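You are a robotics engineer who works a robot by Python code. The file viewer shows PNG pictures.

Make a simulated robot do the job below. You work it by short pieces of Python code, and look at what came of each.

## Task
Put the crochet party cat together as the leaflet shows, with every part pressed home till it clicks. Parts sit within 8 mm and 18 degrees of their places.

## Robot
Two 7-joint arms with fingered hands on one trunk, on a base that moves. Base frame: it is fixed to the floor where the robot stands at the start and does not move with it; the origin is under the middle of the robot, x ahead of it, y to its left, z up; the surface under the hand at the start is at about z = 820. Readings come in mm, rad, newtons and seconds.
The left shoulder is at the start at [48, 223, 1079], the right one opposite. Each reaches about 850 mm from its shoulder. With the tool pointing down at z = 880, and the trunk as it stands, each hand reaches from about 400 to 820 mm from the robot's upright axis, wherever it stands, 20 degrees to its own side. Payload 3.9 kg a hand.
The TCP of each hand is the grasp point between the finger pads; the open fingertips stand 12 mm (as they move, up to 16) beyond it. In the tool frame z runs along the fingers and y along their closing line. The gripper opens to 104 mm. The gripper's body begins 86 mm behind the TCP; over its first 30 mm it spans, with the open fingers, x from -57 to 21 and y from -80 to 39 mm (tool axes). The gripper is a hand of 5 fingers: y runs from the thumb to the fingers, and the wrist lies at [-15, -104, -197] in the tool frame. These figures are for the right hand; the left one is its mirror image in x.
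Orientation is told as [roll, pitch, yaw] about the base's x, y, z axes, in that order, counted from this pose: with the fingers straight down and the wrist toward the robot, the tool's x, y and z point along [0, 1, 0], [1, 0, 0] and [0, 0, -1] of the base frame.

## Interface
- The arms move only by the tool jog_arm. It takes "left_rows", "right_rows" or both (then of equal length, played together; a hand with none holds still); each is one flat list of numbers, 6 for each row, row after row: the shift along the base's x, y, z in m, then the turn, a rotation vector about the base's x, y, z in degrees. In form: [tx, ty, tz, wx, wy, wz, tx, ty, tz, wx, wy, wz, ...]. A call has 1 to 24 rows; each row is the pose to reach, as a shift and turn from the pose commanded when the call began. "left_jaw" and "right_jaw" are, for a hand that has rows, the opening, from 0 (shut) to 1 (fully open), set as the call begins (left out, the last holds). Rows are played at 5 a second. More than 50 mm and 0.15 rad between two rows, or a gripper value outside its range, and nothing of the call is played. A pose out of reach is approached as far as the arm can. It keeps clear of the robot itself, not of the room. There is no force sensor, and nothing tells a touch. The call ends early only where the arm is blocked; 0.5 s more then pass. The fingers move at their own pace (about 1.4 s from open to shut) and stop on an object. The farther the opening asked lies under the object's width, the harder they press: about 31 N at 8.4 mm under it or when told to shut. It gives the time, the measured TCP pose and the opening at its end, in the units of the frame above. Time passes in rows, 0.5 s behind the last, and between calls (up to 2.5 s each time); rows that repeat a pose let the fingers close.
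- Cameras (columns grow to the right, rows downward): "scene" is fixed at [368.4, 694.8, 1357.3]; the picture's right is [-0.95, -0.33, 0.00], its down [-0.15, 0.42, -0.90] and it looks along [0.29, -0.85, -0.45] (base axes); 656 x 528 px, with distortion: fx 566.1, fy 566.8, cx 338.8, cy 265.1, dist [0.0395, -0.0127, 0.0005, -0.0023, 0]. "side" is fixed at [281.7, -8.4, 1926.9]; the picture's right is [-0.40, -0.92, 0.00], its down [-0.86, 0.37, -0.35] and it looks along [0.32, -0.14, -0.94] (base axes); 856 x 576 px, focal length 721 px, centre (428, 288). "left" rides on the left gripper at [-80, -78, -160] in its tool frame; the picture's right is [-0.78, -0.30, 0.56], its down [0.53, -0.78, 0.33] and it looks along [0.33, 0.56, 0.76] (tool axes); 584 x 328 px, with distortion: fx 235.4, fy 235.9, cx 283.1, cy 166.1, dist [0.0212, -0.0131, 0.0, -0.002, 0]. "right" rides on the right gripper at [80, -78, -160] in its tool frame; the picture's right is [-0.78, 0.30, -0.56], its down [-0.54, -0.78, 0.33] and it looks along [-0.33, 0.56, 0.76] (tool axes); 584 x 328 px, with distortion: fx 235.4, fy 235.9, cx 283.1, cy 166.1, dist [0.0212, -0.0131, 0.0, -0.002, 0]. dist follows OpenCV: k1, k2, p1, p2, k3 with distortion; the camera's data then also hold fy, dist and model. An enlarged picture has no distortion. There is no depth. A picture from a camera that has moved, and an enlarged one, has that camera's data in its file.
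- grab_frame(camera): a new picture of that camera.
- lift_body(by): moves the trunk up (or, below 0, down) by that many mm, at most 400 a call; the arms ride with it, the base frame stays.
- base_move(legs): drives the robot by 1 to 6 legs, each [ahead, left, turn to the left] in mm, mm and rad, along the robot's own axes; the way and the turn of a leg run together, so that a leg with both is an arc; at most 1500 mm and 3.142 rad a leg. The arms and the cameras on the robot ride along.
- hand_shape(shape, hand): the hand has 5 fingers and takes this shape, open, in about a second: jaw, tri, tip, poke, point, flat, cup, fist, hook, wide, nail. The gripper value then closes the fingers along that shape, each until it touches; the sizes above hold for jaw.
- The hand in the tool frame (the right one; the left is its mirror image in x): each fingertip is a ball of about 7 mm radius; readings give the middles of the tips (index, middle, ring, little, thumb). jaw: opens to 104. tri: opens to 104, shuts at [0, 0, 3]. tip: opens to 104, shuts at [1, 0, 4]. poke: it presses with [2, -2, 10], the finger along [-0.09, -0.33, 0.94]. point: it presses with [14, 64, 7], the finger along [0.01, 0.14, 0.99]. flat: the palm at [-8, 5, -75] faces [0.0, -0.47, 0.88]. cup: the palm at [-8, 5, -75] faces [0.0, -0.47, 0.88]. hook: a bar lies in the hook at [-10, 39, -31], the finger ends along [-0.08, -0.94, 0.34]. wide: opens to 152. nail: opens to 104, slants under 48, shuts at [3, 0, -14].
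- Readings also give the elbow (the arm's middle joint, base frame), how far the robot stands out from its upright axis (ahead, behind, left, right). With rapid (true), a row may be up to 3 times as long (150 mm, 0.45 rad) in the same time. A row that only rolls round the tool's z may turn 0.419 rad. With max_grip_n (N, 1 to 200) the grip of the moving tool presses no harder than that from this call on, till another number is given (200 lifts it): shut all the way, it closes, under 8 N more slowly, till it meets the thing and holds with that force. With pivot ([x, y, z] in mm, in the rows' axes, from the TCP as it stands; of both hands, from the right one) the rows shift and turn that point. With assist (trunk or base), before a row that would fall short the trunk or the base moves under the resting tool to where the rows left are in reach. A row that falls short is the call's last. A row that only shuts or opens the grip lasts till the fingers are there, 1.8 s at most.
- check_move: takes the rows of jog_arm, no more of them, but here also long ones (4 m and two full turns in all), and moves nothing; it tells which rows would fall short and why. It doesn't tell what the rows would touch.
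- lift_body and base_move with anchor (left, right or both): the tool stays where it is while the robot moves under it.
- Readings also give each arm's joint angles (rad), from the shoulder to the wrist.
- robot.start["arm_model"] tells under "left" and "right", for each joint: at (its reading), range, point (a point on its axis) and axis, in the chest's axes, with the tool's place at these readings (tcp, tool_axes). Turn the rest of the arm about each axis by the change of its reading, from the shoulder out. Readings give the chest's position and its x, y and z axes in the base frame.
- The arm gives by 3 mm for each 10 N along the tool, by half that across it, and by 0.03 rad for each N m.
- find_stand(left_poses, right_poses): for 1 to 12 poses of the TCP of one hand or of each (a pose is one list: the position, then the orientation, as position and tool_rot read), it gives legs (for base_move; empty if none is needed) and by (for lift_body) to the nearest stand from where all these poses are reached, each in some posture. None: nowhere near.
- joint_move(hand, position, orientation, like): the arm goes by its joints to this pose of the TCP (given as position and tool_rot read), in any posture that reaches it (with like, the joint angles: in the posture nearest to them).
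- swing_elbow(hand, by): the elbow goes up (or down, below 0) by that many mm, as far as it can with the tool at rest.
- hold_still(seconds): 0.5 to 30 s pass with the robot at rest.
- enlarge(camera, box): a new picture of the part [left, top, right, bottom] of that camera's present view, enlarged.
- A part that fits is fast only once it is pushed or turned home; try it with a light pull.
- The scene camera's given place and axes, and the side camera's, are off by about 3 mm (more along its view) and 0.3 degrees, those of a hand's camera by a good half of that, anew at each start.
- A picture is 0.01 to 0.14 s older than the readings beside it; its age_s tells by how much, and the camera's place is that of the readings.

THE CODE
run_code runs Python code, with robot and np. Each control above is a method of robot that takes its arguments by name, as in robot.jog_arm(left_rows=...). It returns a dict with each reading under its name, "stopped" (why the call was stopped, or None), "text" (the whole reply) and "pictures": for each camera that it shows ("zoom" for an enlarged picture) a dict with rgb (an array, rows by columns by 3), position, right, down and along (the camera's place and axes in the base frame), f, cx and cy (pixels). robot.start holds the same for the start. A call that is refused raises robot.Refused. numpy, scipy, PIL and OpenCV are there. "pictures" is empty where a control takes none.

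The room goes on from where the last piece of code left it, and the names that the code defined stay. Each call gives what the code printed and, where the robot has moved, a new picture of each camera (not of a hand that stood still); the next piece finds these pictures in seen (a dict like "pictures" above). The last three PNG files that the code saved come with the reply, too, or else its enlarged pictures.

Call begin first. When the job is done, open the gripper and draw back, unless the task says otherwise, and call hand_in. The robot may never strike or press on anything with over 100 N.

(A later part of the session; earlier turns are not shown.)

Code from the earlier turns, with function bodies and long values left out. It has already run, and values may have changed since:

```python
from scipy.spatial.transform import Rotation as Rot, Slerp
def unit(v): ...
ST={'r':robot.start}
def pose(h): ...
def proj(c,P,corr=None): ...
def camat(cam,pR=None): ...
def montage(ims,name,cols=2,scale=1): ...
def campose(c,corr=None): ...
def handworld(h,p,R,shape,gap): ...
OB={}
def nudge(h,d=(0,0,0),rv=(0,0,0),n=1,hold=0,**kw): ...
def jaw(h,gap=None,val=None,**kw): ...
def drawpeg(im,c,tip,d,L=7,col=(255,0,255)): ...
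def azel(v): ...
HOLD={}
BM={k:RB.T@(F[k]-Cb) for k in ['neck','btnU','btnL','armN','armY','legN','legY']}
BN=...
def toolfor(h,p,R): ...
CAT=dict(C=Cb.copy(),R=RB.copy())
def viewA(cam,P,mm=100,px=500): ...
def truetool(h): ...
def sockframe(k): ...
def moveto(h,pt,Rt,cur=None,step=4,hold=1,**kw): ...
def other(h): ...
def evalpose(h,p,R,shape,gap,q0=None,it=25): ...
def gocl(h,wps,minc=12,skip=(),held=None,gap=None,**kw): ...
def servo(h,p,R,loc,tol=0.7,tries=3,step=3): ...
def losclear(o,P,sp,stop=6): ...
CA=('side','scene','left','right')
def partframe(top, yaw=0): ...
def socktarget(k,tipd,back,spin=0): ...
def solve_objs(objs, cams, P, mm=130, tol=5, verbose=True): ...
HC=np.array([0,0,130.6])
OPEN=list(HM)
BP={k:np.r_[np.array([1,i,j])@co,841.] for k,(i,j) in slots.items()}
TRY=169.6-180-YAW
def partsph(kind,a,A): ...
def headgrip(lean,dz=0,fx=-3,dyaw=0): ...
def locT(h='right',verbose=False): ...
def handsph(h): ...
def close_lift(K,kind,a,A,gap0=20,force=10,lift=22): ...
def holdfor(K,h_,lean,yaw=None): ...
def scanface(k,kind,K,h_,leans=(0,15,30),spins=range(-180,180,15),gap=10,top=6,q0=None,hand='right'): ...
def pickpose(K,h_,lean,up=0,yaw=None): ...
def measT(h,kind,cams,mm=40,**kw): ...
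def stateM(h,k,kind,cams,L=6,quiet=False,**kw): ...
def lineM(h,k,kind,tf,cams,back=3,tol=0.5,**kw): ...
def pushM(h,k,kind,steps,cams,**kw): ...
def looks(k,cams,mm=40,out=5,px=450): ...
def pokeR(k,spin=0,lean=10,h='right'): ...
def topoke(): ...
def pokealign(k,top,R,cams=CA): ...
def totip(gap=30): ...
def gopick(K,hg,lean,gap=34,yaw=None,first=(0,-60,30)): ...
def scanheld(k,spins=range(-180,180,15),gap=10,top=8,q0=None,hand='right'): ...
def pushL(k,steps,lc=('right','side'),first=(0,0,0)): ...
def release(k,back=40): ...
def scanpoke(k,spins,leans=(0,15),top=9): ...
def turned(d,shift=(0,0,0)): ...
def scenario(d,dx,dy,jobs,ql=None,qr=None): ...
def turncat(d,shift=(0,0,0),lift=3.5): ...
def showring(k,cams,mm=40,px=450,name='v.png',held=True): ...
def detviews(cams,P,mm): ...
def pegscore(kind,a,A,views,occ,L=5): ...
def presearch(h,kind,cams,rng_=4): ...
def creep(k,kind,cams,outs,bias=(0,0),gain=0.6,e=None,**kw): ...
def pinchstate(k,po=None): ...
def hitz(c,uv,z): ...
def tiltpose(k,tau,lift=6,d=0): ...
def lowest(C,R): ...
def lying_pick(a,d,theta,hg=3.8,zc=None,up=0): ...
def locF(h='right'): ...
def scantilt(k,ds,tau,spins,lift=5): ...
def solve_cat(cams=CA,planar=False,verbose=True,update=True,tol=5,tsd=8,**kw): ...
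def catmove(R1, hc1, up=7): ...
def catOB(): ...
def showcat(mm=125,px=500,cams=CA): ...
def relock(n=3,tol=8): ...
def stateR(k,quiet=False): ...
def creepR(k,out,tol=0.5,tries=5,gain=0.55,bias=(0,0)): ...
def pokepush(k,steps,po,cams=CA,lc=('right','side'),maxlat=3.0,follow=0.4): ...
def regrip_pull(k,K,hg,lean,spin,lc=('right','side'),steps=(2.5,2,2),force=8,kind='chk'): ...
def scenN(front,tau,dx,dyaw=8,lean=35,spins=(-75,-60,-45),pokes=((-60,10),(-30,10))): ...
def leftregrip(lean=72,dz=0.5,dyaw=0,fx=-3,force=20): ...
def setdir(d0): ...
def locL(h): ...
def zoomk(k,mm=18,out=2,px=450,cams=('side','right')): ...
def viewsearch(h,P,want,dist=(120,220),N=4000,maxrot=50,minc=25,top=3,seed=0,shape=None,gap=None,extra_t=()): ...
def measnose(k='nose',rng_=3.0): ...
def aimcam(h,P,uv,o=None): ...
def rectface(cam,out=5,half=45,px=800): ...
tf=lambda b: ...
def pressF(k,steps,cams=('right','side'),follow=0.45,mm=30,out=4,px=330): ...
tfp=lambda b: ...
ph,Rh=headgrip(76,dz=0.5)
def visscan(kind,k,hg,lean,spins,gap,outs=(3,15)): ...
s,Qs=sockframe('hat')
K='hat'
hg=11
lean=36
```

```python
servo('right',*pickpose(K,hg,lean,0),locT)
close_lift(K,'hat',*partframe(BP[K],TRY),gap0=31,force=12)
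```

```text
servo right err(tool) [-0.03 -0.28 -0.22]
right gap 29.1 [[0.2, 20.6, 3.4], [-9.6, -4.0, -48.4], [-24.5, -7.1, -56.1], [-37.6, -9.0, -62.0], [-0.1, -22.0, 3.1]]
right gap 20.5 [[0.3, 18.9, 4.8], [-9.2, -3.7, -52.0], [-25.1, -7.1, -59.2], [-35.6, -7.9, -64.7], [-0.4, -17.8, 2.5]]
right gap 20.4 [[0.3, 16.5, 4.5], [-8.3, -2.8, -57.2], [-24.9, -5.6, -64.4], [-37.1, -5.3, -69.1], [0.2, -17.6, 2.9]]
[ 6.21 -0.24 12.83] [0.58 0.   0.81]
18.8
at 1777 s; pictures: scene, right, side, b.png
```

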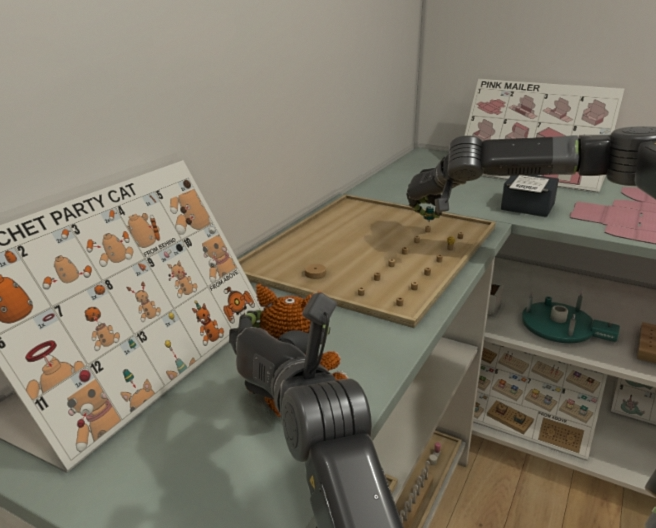

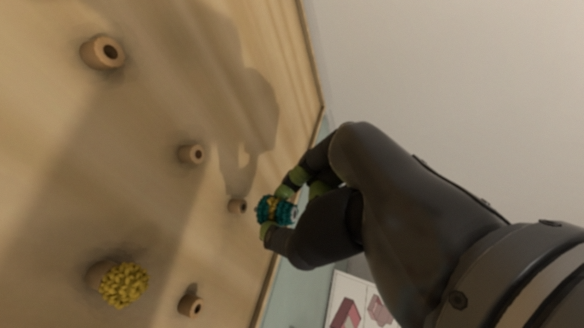

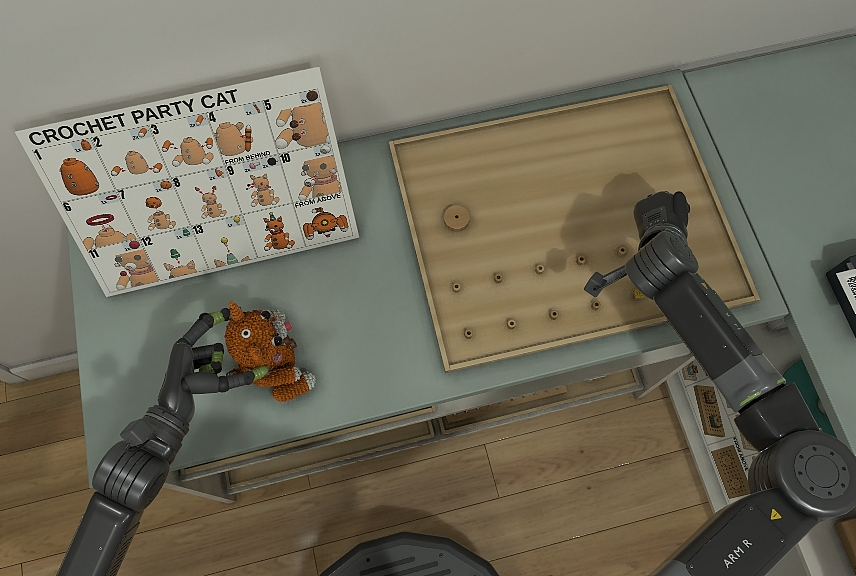

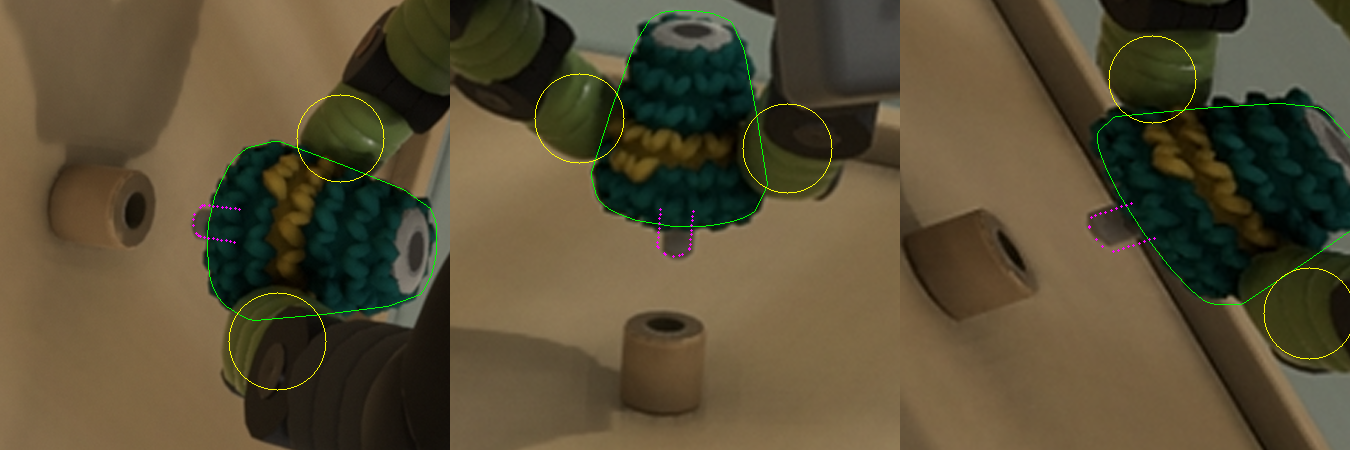

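```python
KS='hat'; SPIN=100; KIND='hat'
t,Q=HOLD['right']; heldsp=partsph('hat',t,Q)
tf=lambda b:socktarget(KS,9.3,b,SPIN)
p0,Ra=pose('right'); p1,R1=toolfor('right',*tf(70)); p2,R2=toolfor('right',*tf(28))
gocl('right',[(p0+[0,20,110],Ra),(p1+[0,-90,0],R1),(p1,R1),(p2,R2)],held=heldsp,minc=12)
solve_cat(CA)
presearch('right','hat',('right','scene','left'),rng_=2.4)
e,an=stateM('right','hat','hat',('right','scene','left'),ws=0.5,wd=6); print(ST['r']['right_fingertips'])
```

```text
clear [(29.8, 'body', 'held', 42), (37.8, 'hat', 'held', 0), (51.3, 'tray', 'held', 0)]
right at [ 632.   108.4 1040.6] err [-0.3  -1.02 -1.52] [ 0.03  0.07 -0.14] gap 18.9 q [ 1.77  0.37 -1.33  1.56  1.75 -0.99 -1.01]
obj 0 [634.67 107.69 820.53] yaw -85.1 tilt [-0.   -0.09] moved [ 0.33  0.13 -0.54] {'side': [], 'scene': ['hat'], 'left': ['hat'], 'right': ['hat', 'eyeYc', 'eyeNc']}
rms 0.02
presearch [-0.01  1.6 ] 0.006 [ 0.6 -0.6 -1.2]
hat out/side/up [27.56 -1.7  -1.26] ang [-2.58 -3.47] | in hand: origin [ 5.9  -0.48 14.63] dir [0.54 0.06 0.84] gap 18.9 | head [634.65 107.46 951.13]
[[1.1, 16.4, 4.0], [-8.1, -2.4, -58.7], [-24.4, -4.9, -64.7], [-37.2, -5.8, -71.1], [0.2, -17.6, 2.9]]
at 1784 s; pictures: scene, right, side, fit.png
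```

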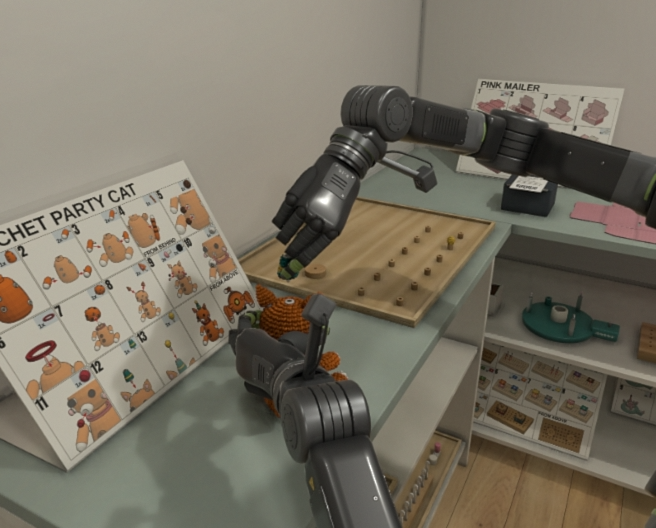

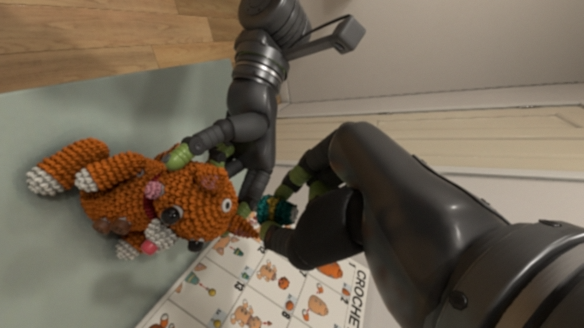

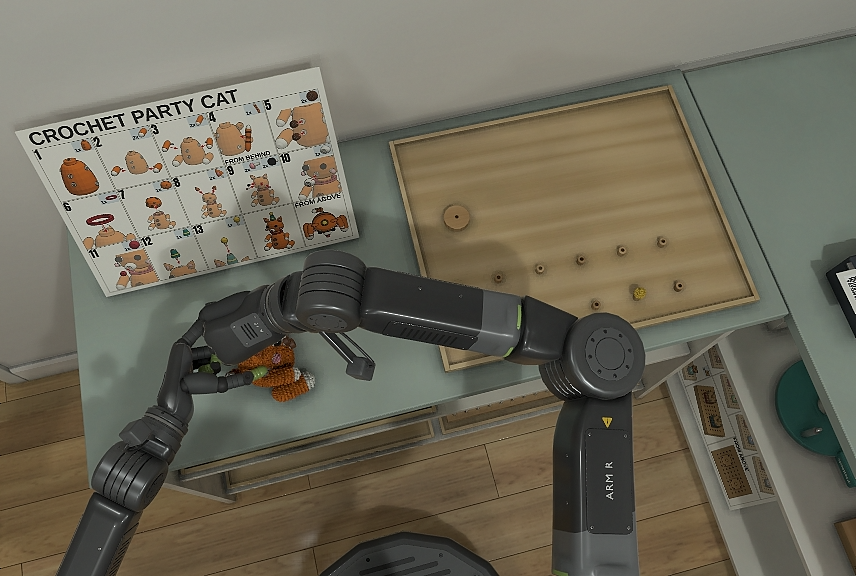

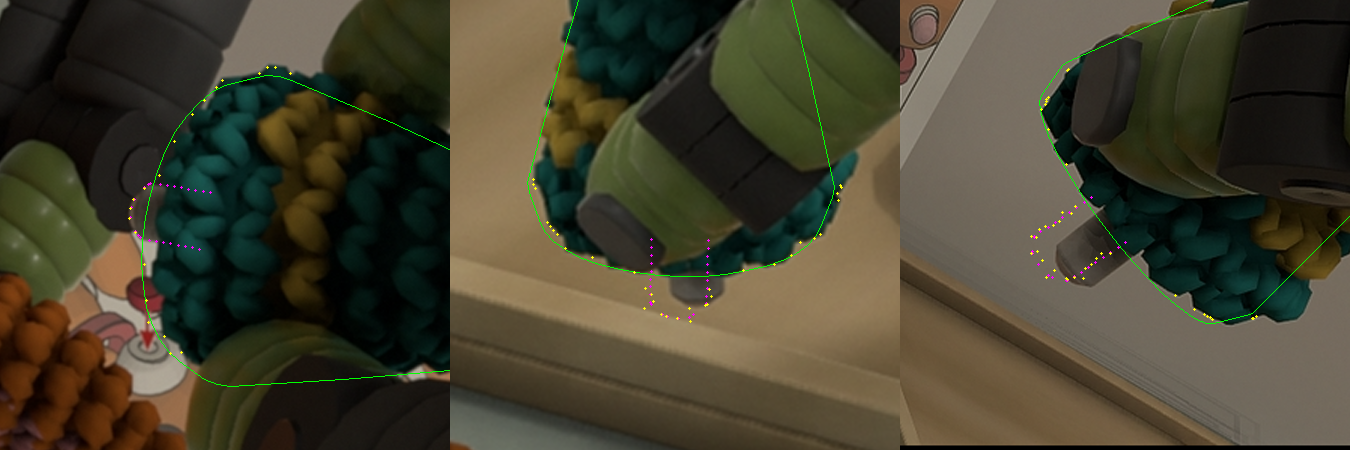

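```python
t,Q=HOLD['right']; d0=unit(np.array([0.585,0.0,0.811])); Q=Rot.from_rotvec(np.cross(Q[:,1],d0)).as_matrix()@Q; HOLD['right']=(np.array([6.21,-0.24,12.83]),Q)
def showpeg(cams,mm=30,px=450,name='v.png'):
    p,R=truetool('right'); t,Q=HOLD['right']; a,A=p+R@t,R@Q; ims=[]
    for cam in cams:
        c=viewA(cam,a+A[:,1]*6,mm,px); im=np.clip(c['rgb'].astype(float)*1.5,0,255).astype(np.uint8).copy(); drawpeg(im,c,a+A[:,1]*9.3,A[:,1]); ims.append(im)
    montage(ims,name,len(ims))
showpeg(('right','scene','left'))
```

```text
at 1784 s; pictures: v.png
```

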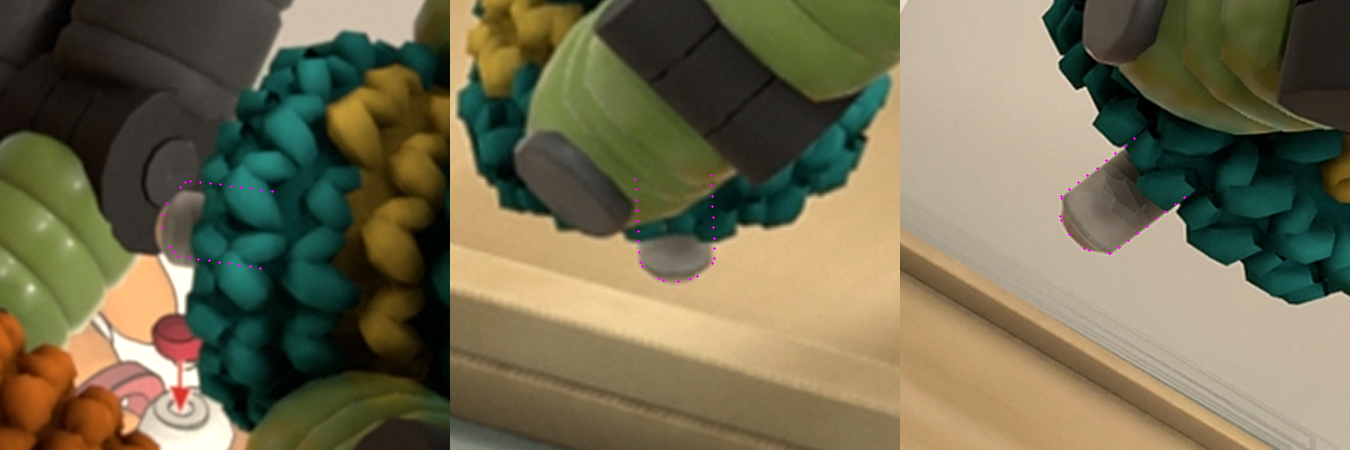

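```python
e,an=stateM('right','hat','hat',('right','scene','left'),ws=0.1,wd=10)
H0=(HOLD['right'][0].copy(),HOLD['right'][1].copy())
moveto('right',*toolfor('right',*tf(12)),step=4,hold=2)
e=stateR('hat'); showring('hat',('right','scene','left'),mm=40); print({c['name']:[k for c_,j_,k,_,_ in ST['obs'] if c_ is c] for c in ST['cv']})
```

```text
hat out/side/up [28.59 -0.27 -0.11] ang [-0.27  0.37] | in hand: origin [ 6.23 -0.92 13.02] dir [ 0.58 -0.    0.81] gap 18.9 | head [634.62 107.45 951.15]
hat e [11.96 -0.16  1.01] ang [0.14 0.01] head [634.64 108.11 951.57] gap 18.9
{'side': [], 'scene': ['hat'], 'left': ['hat'], 'right': ['hat', 'eyeYc', 'eyeNc']}
at 1786 s; pictures: scene, right, side, fit.png, v.png
```

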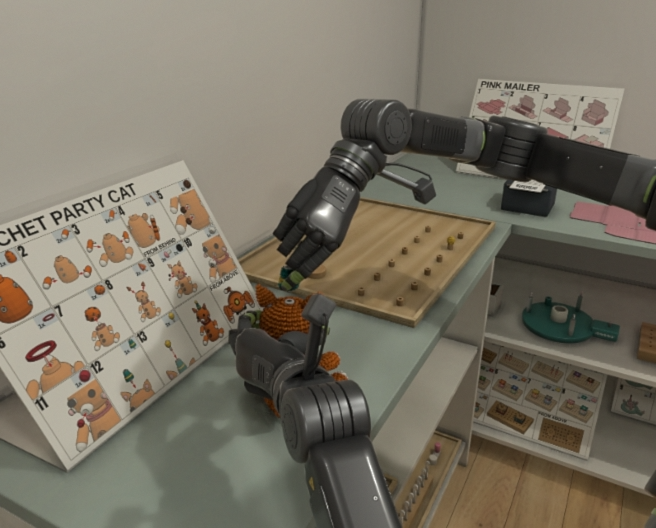

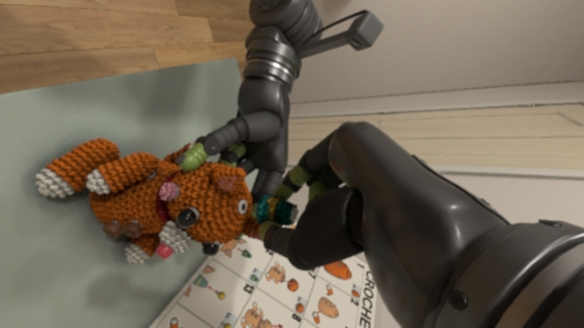

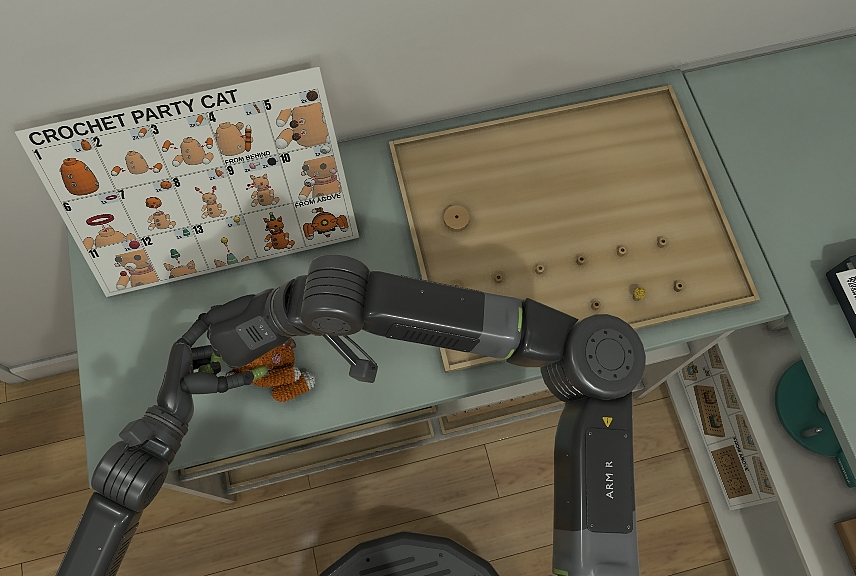

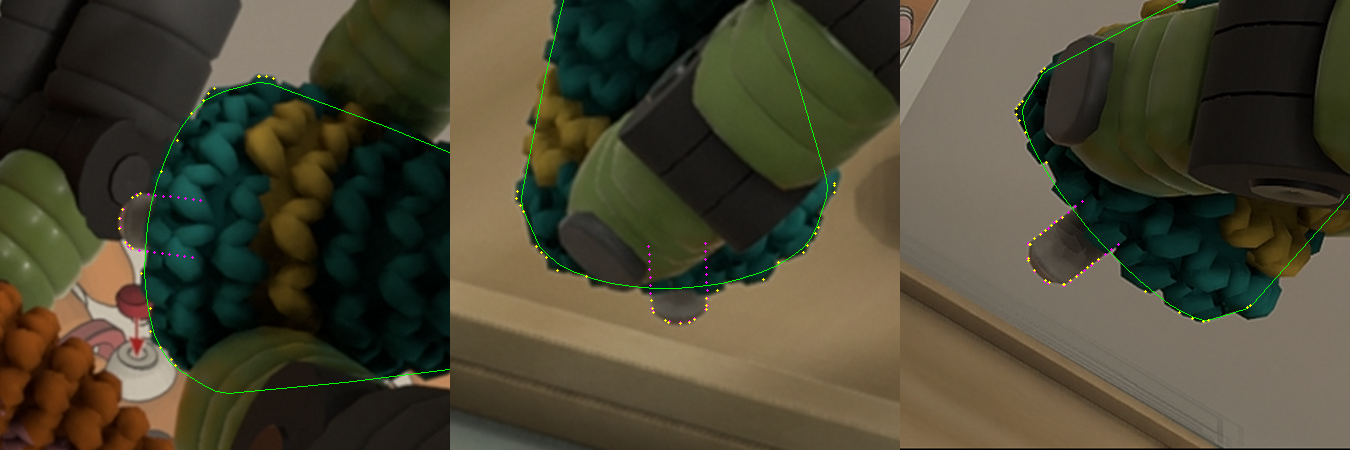

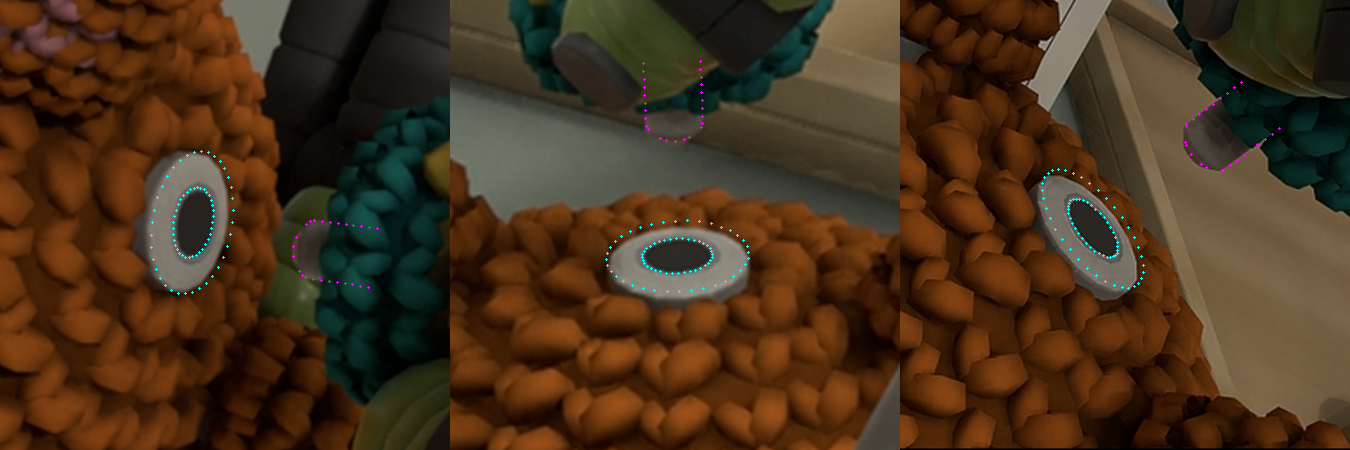

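```python
e=creepR('hat',7.5)
print(CAT['C']+CAT['R']@HC)
def stateF(k,sd=0.15,quiet=False):
    old=dict(CAT)
    solve_objs([(CAT,{j:BM[j] for j in OPEN},BN,sd,np.array([1.,1,2]))],CA,CAT['C']+CAT['R']@(HC+[5,0,10]),115,tol=4,verbose=False); CAT.update(old)
    p,R=truetool('right'); t,Q=HOLD['right']; s,Qs=sockframe(k); e=Qs.T@(p+R@(t+Q[:,1]*9.3)-s)
    if not quiet: print(k,'e',e,'gap',ST['r']['right_finger_gap'],[(c['name'],k_) for c,_,k_,_,_ in ST['obs']])
    return e
def creepF(k,out,tol=0.45,tries=5,gain=0.55):
    e=stateF(k); b=np.r_[out,0,0]
    for j in range(tries):
        if np.linalg.norm((e-b)[1:])<tol and abs(e[0]-out)<1: break
        d=(b-e)*[0.8,gain,gain]; nudge('right',sockframe(k)[1]@d,n=max(1,int(abs(d[0])/1.5)),hold=2); e=stateF(k)
    return e
OPEN.remove('hat')
e=creepF('hat',2.4); showring('hat',('right','scene','left'),mm=24)
```

```text
hat e [12.18  0.11  1.18] ang [ 0.08 -0.05] head [634.65 108.08 951.54] gap 18.9
hat e [7.06 1.07 0.7 ] ang [0.45 0.63] head [635.43 107.88 951.17] gap 18.9
hat e [ 8.08  0.54 -0.63] ang [ 0.06 -0.01] head [634.89 108.08 951.55] gap 18.9
hat e [ 8.03  0.59 -0.8 ] ang [0.12 0.19] head [634.94 108.13 951.52] gap 18.9
hat e [ 7.35 -0.46 -0.45] ang [0.11 0.23] head [635.01 108.05 951.43] gap 18.9
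hat e [ 6.94 -1.11  0.29] ang [0.05 0.27] head [635.19 107.61 951.16] gap 18.9
[635.19 107.61 951.16]
hat e [ 7.02 -1.2   0.33] gap 18.9 [('right', 'eyeYc'), ('right', 'eyeNc')]
hat e [3.67 0.68 0.49] gap 18.9 [('right', 'eyeYc'), ('right', 'eyeNc')]
hat e [ 3.98  0.95 -0.32] gap 18.9 [('right', 'eyeYc'), ('right', 'eyeNc')]
hat e [ 1.6  -0.26 -0.27] gap 18.9 [('right', 'eyeYc'), ('right', 'eyeNc')]
at 1792 s; pictures: scene, right, side, v.png
```

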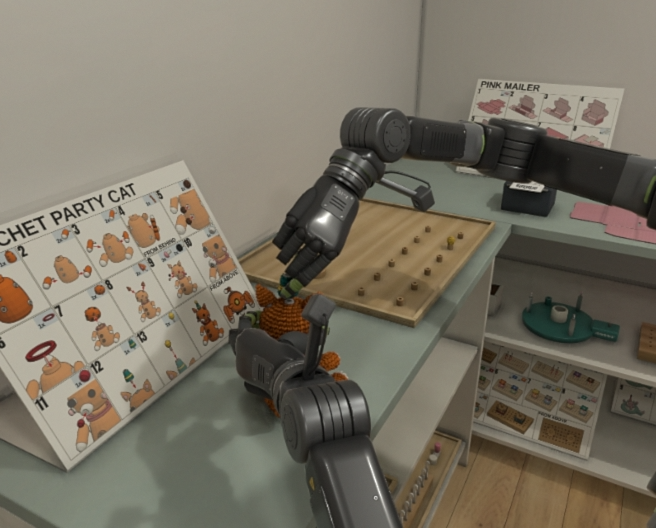

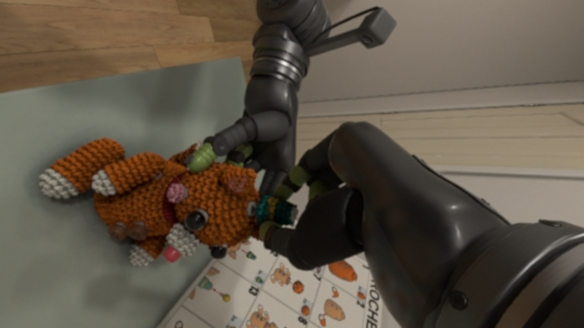

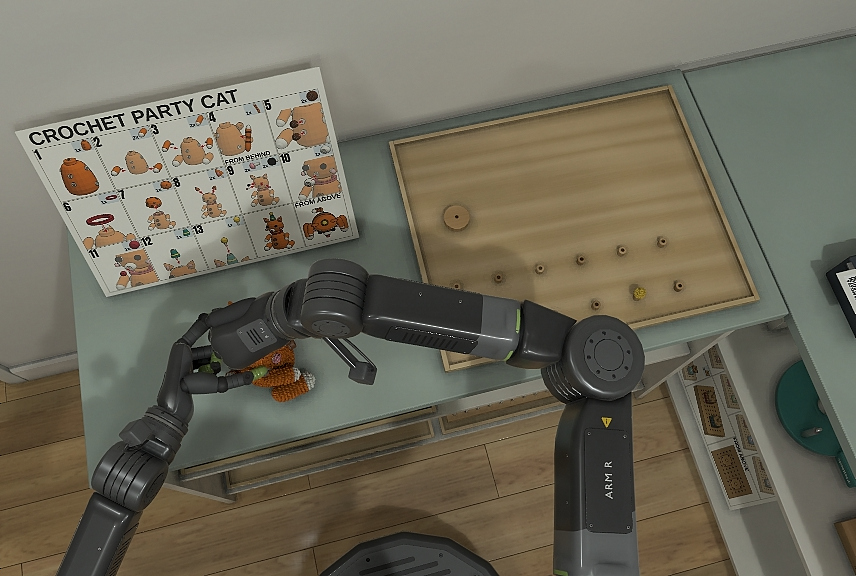

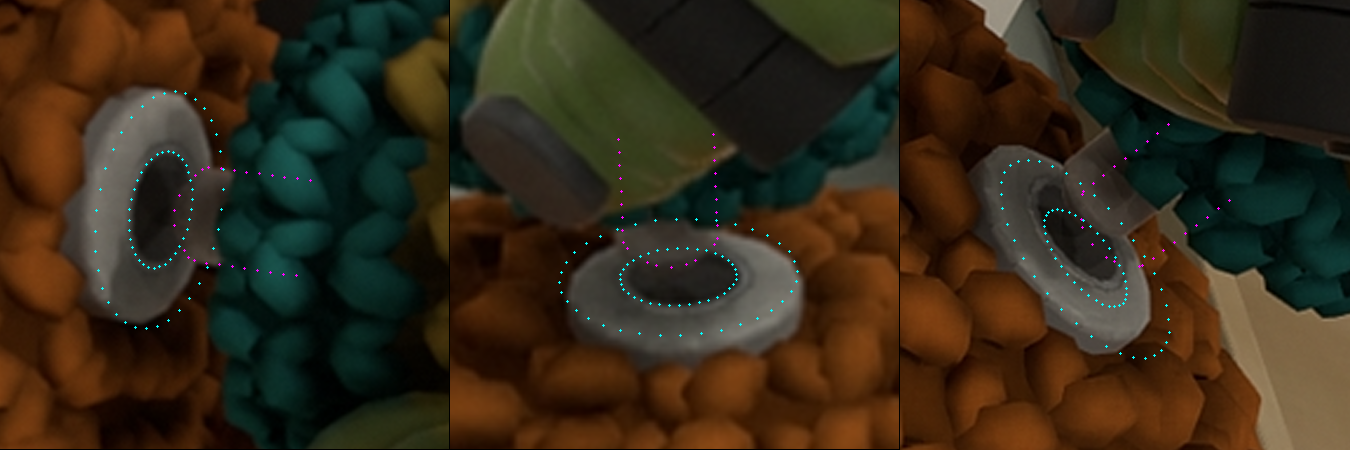

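```python
def relerr(k,ds,mm=24,px=450):
    s,Qs=sockframe(k); rows=[];rhs=[]
    for cam,d in ds.items():
        c=viewA(cam,s+Qs[:,0]*3,mm,px); J=np.array([proj(c,s+Qs[:,i])-proj(c,s) for i in range(3)]).reshape(3,2).T; rows.append(J); rhs+=list(d)
    x=np.linalg.lstsq(np.vstack(rows),rhs,rcond=None); print(x[:2]); return x[0]
er=relerr('hat',{'right':(0,3),'scene':(-6,-3),'left':(-8,-13)}); e2=e+er; print(e2)
Qs=sockframe('hat')[1]
nudge('right',Qs@np.array([0,-e2[1],-e2[2]])*0.8,n=1,hold=2); e=stateF('hat'); ims=zoomk('hat',mm=22,out=3,cams=('right','scene','left'))
montage([np.clip(i*1.4,0,255).astype(np.uint8) for i in ims],'v.png',3)
```

```text
(array([-0.03, -0.51, -0.08]), array([71.65]))
[ 1.58 -0.77 -0.34]
hat e [ 1.61  0.76 -0.32] gap 18.9 [('right', 'eyeYc'), ('right', 'eyeNc')]
at 1792 s; pictures: scene, side, v.png
```

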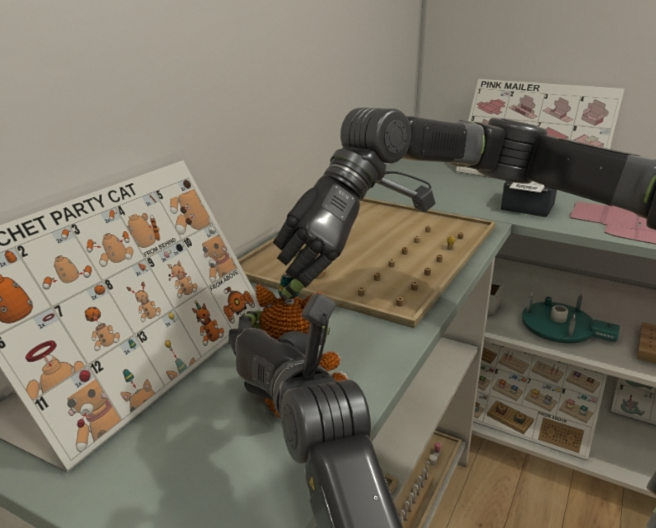

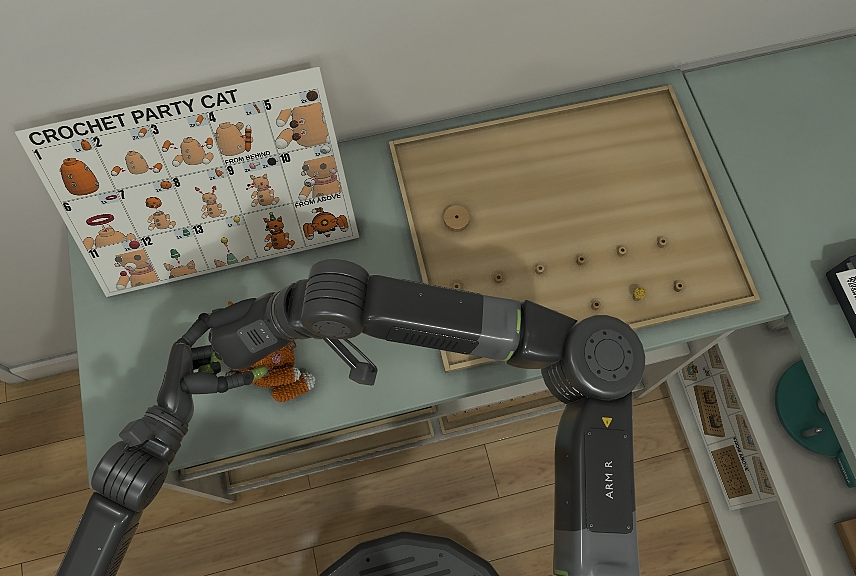

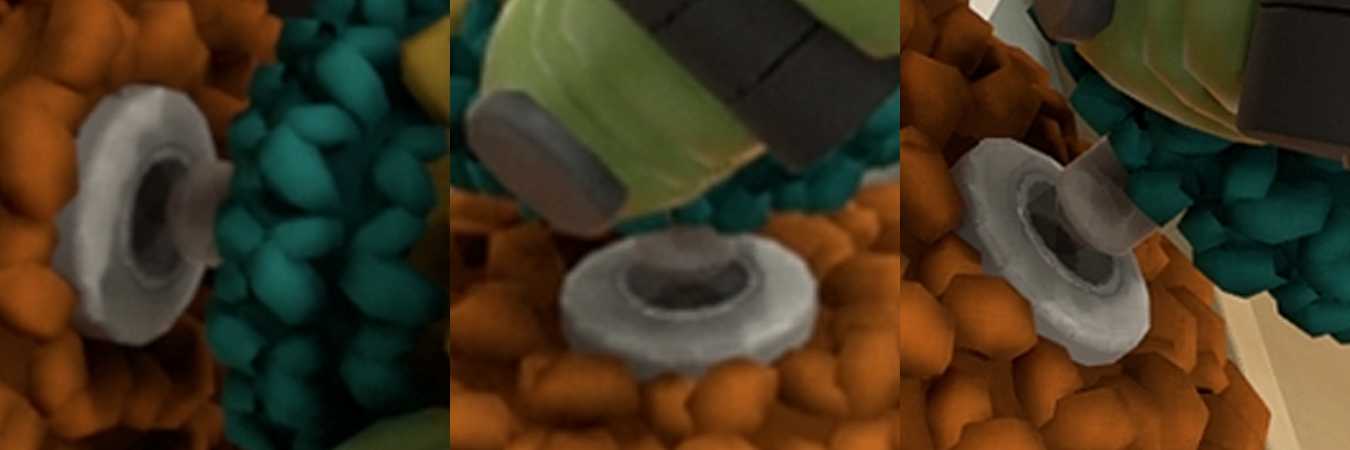

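```python
ims=[]
for i,st in enumerate((2.2,2)):
    nudge('right',Qs@np.array([-st,0,0.25 if i==0 else 0]),n=2,hold=2); e=stateF('hat'); ims+=zoomk('hat',mm=26,out=3,cams=('right','scene','left'),px=400)
montage([np.clip(i*1.4,0,255).astype(np.uint8) for i in ims],'v.png',3); print(ST['r']['right_fingertips'])
```

```text
hat e [-1.58 -0.22 -0.29] gap 18.9 [('right', 'eyeYc'), ('right', 'eyeNc')]
hat e [-1.61  1.22  0.09] gap 18.9 [('right', 'eyeYc'), ('right', 'eyeNc')]
[[1.1, 16.4, 4.0], [-8.1, -2.4, -58.7], [-24.4, -4.9, -64.7], [-37.2, -5.8, -71.1], [-0.7, -16.9, 2.8]]
at 1794 s; pictures: scene, right, side, v.png
```

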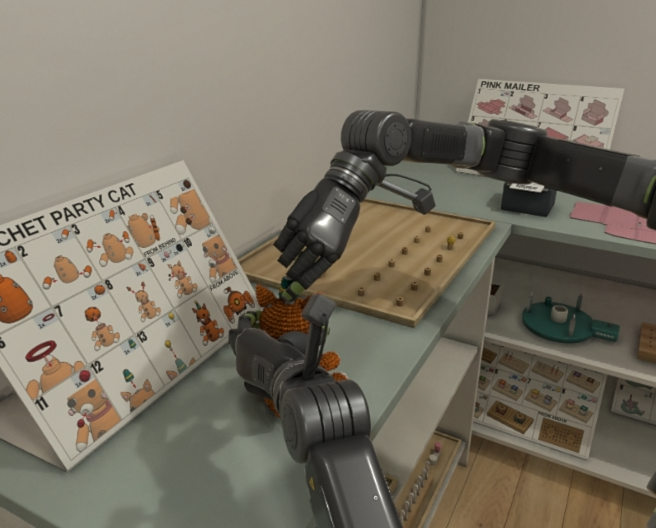

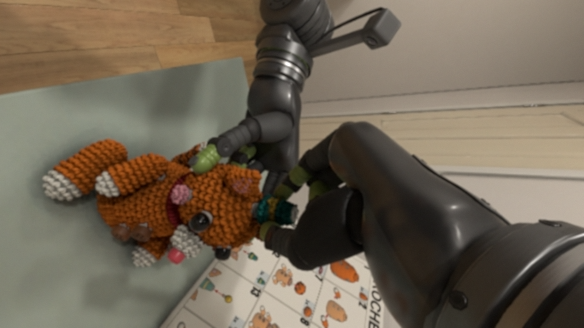

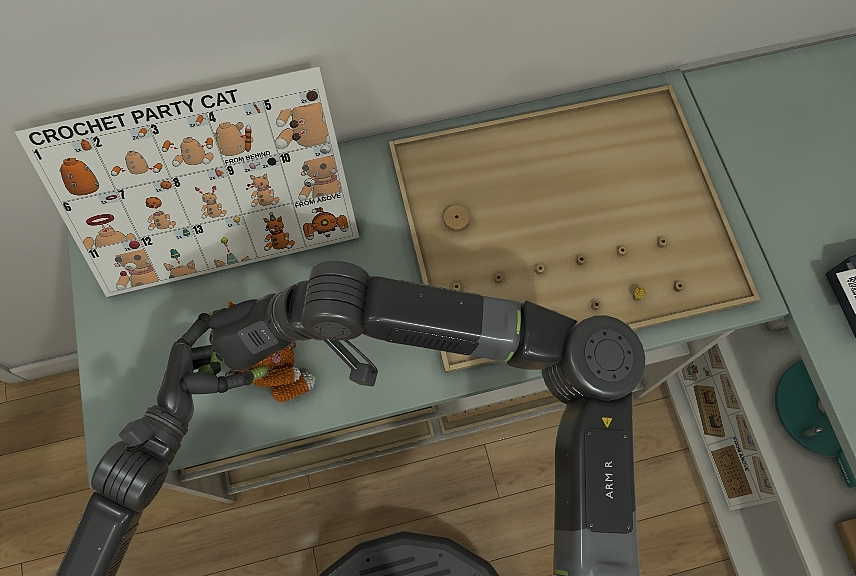

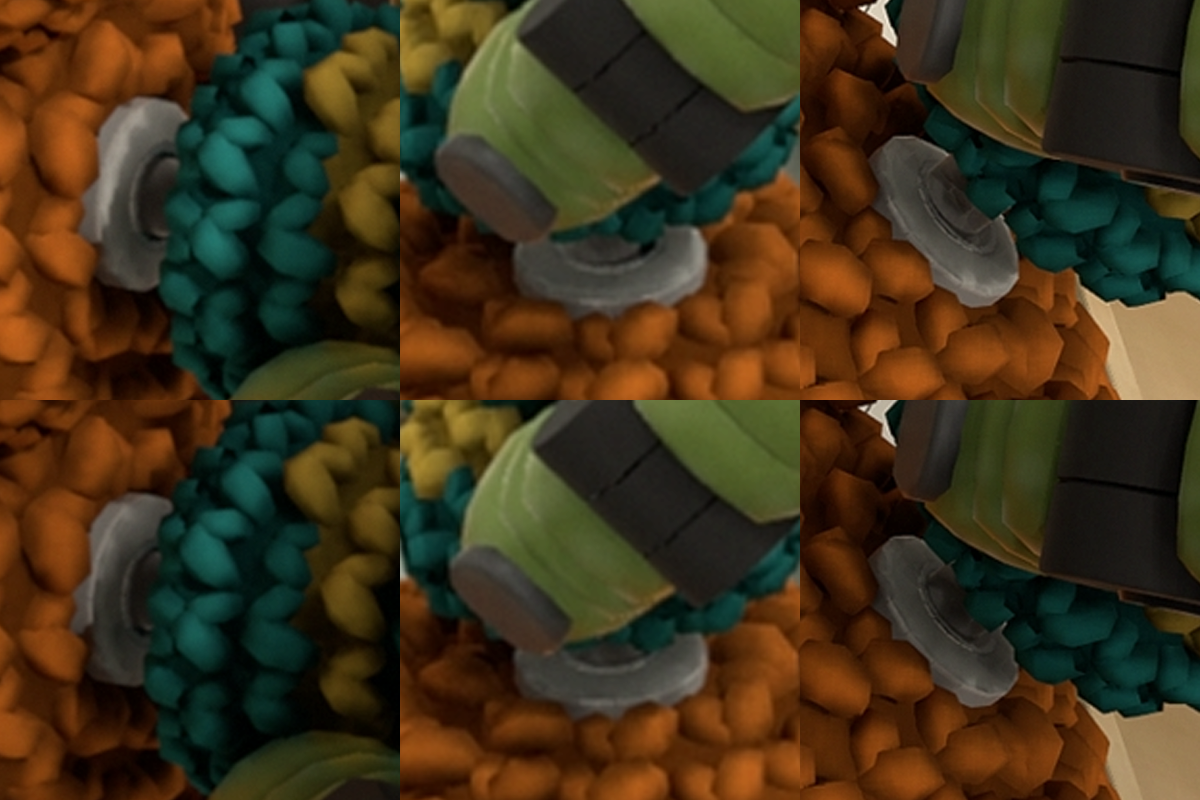

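```python
ims=[]
for i,st in enumerate((1.5,2,2)):
    lat=np.array([0,0.5-e[1],-e[2]])*0.6
    nudge('right',Qs@(np.array([-st,0,0])+lat),n=2,hold=2); e=stateF('hat'); ims+=zoomk('hat',mm=36,out=5,cams=('right','scene','left'),px=330)
montage([np.clip(i*1.4,0,255).astype(np.uint8) for i in ims],'v.png',3); print(ST['r']['right_fingertips'])
```

```text
hat e [-3.57  0.58  0.36] gap 18.9 [('right', 'eyeYc'), ('right', 'eyeNc')]
hat e [-6.74 -0.23 -1.28] gap 18.9 [('right', 'eyeYc'), ('right', 'eyeNc')]
hat e [-8.18  0.5   0.57] gap 18.9 [('right', 'eyeYc'), ('right', 'eyeNc')]
[[1.1, 16.4, 4.0], [-8.1, -2.4, -58.7], [-24.4, -4.9, -64.7], [-37.2, -5.8, -71.1], [-0.7, -16.9, 2.8]]
at 1797 s; pictures: scene, right, side, v.png
```

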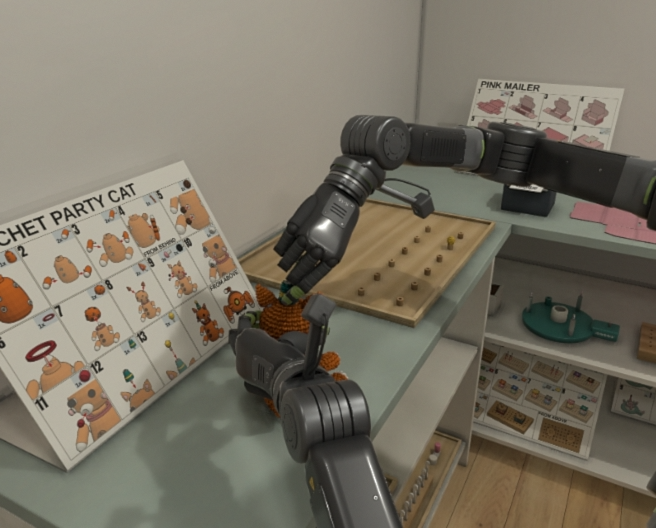

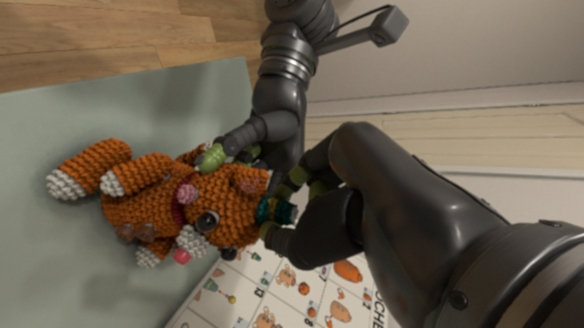

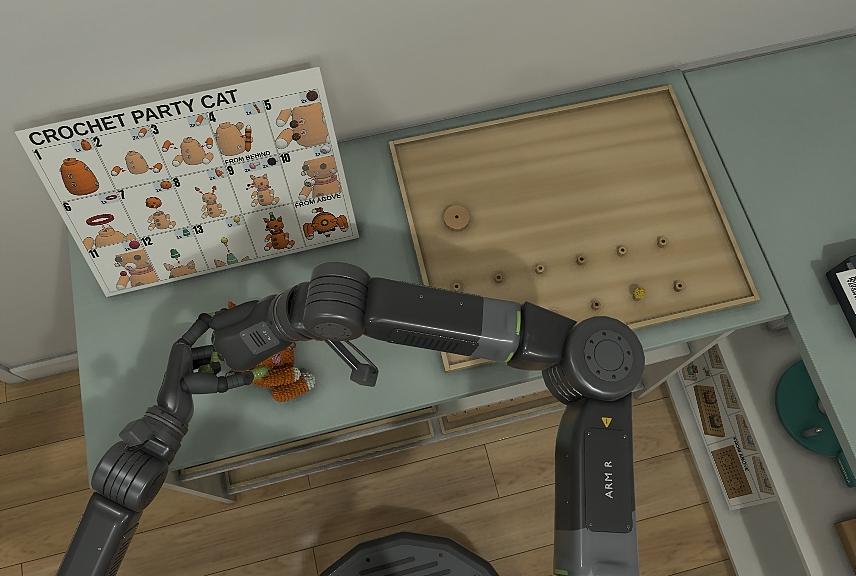

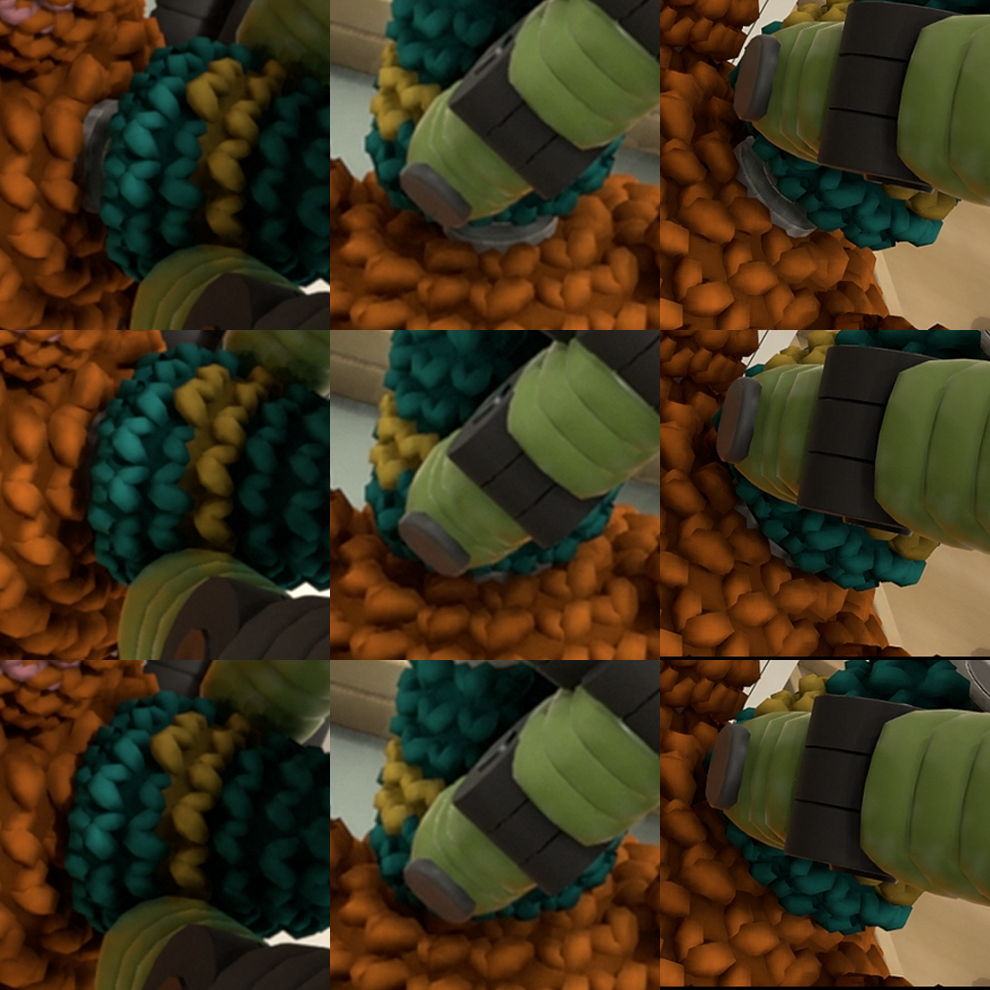

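```python
ims=[]; tot=0
for st in (2,2,2,1.5):
    nudge('right',Qs@np.array([-st,0,0]),n=2,hold=2); tot+=st; e=stateF('hat'); print(tot,ST['r']['right_fingertips'][0],ST['r']['right_fingertips'][4]); ims+=zoomk('hat',mm=50,out=12,cams=('right','scene'),px=330)
montage([np.clip(i*1.4,0,255).astype(np.uint8) for i in ims],'v.png',4)
```

```text
hat e [-8.19  1.03  0.42] gap 18.9 [('right', 'eyeYc'), ('right', 'eyeNc')]
2 [1.1, 16.4, 4.0] [-0.7, -16.9, 2.8]
hat e [-9.12  0.33  0.3 ] gap 19.2 [('right', 'eyeYc'), ('right', 'eyeNc')]
4 [1.1, 16.4, 4.0] [-0.7, -16.9, 2.8]
hat e [-9.76 -0.05  0.42] gap 19.6 [('right', 'eyeYc'), ('right', 'eyeNc')]
6 [0.3, 16.3, 4.5] [-0.7, -16.9, 2.8]
hat e [-9.89  0.09  0.39] gap 19.7 [('right', 'eyeYc'), ('right', 'eyeNc')]
7.5 [0.3, 16.3, 4.5] [-0.7, -16.9, 2.8]
at 1800 s; pictures: scene, side, v.png
```

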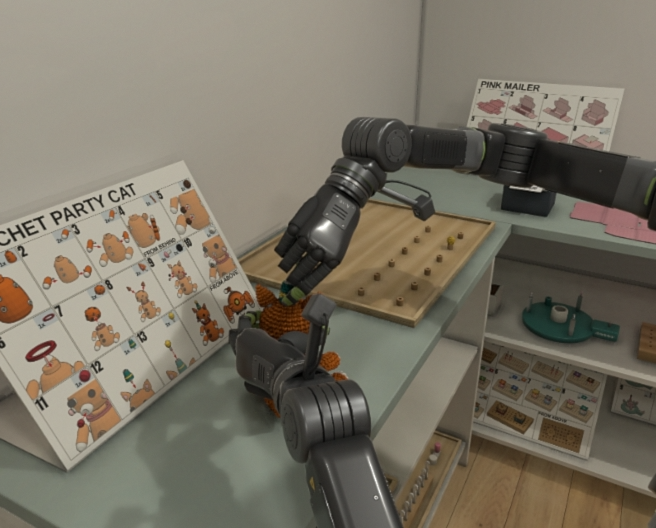

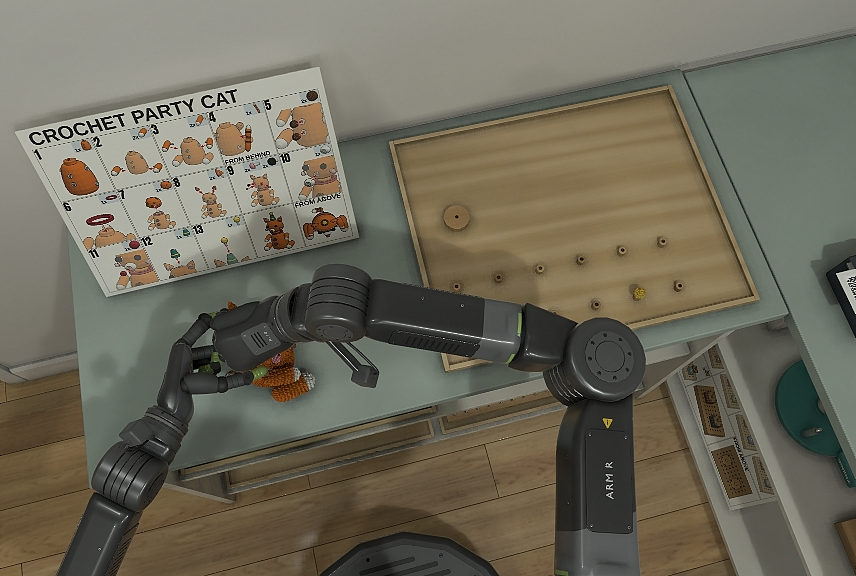

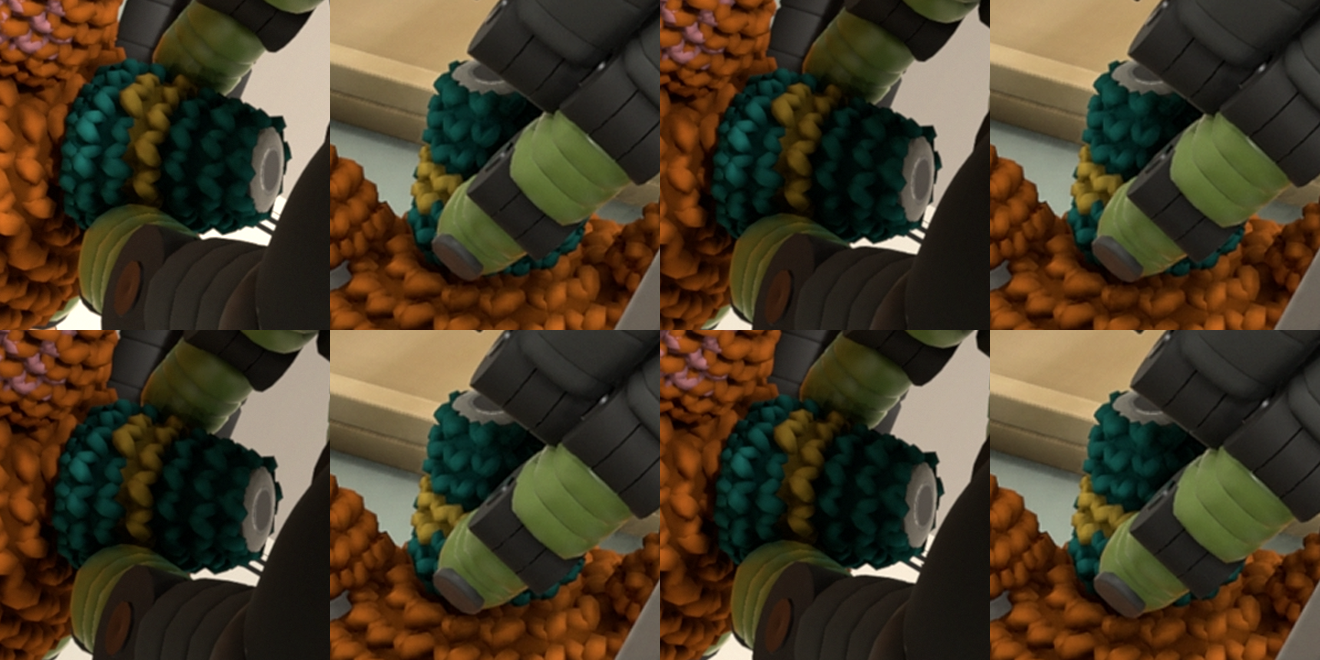

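```python
ims=[]; tot=0
for st in (6,2,2,2):
    nudge('right',Qs@np.array([st,0,0]),n=max(2,int(st/1.5)),hold=2); tot+=st; e=stateF('hat',sd=1.5); print(tot,ST['r']['right_position'],ST['r']['left_position']); ims+=zoomk('hat',mm=50,out=12,cams=('right','scene'),px=330)
montage([np.clip(i*1.4,0,255).astype(np.uint8) for i in ims],'v.png',4)
```

```text
hat e [-8.53  1.09  0.62] gap 19.9 [('right', 'eyeYc'), ('right', 'eyeNc')]
6 [631.5, 107.2, 1001.9] [633.4, 114.0, 952.3]
hat e [-8.57  0.61  0.23] gap 19.3 [('right', 'eyeYc'), ('right', 'eyeNc')]
8 [631.9, 107.3, 1002.2] [633.6, 114.0, 952.2]
hat e [-7.55  0.92  0.83] gap 19.3 [('right', 'eyeYc'), ('right', 'eyeNc')]
10 [634.1, 104.6, 1004.5] [633.6, 113.8, 952.3]
hat e [-5.6  -0.22  2.01] gap 19.1 [('right', 'eyeYc'), ('right', 'eyeNc')]
12 [632.7, 106.0, 1006.7] [634.6, 112.9, 953.4]
at 1804 s; pictures: scene, right, side, v.png
```

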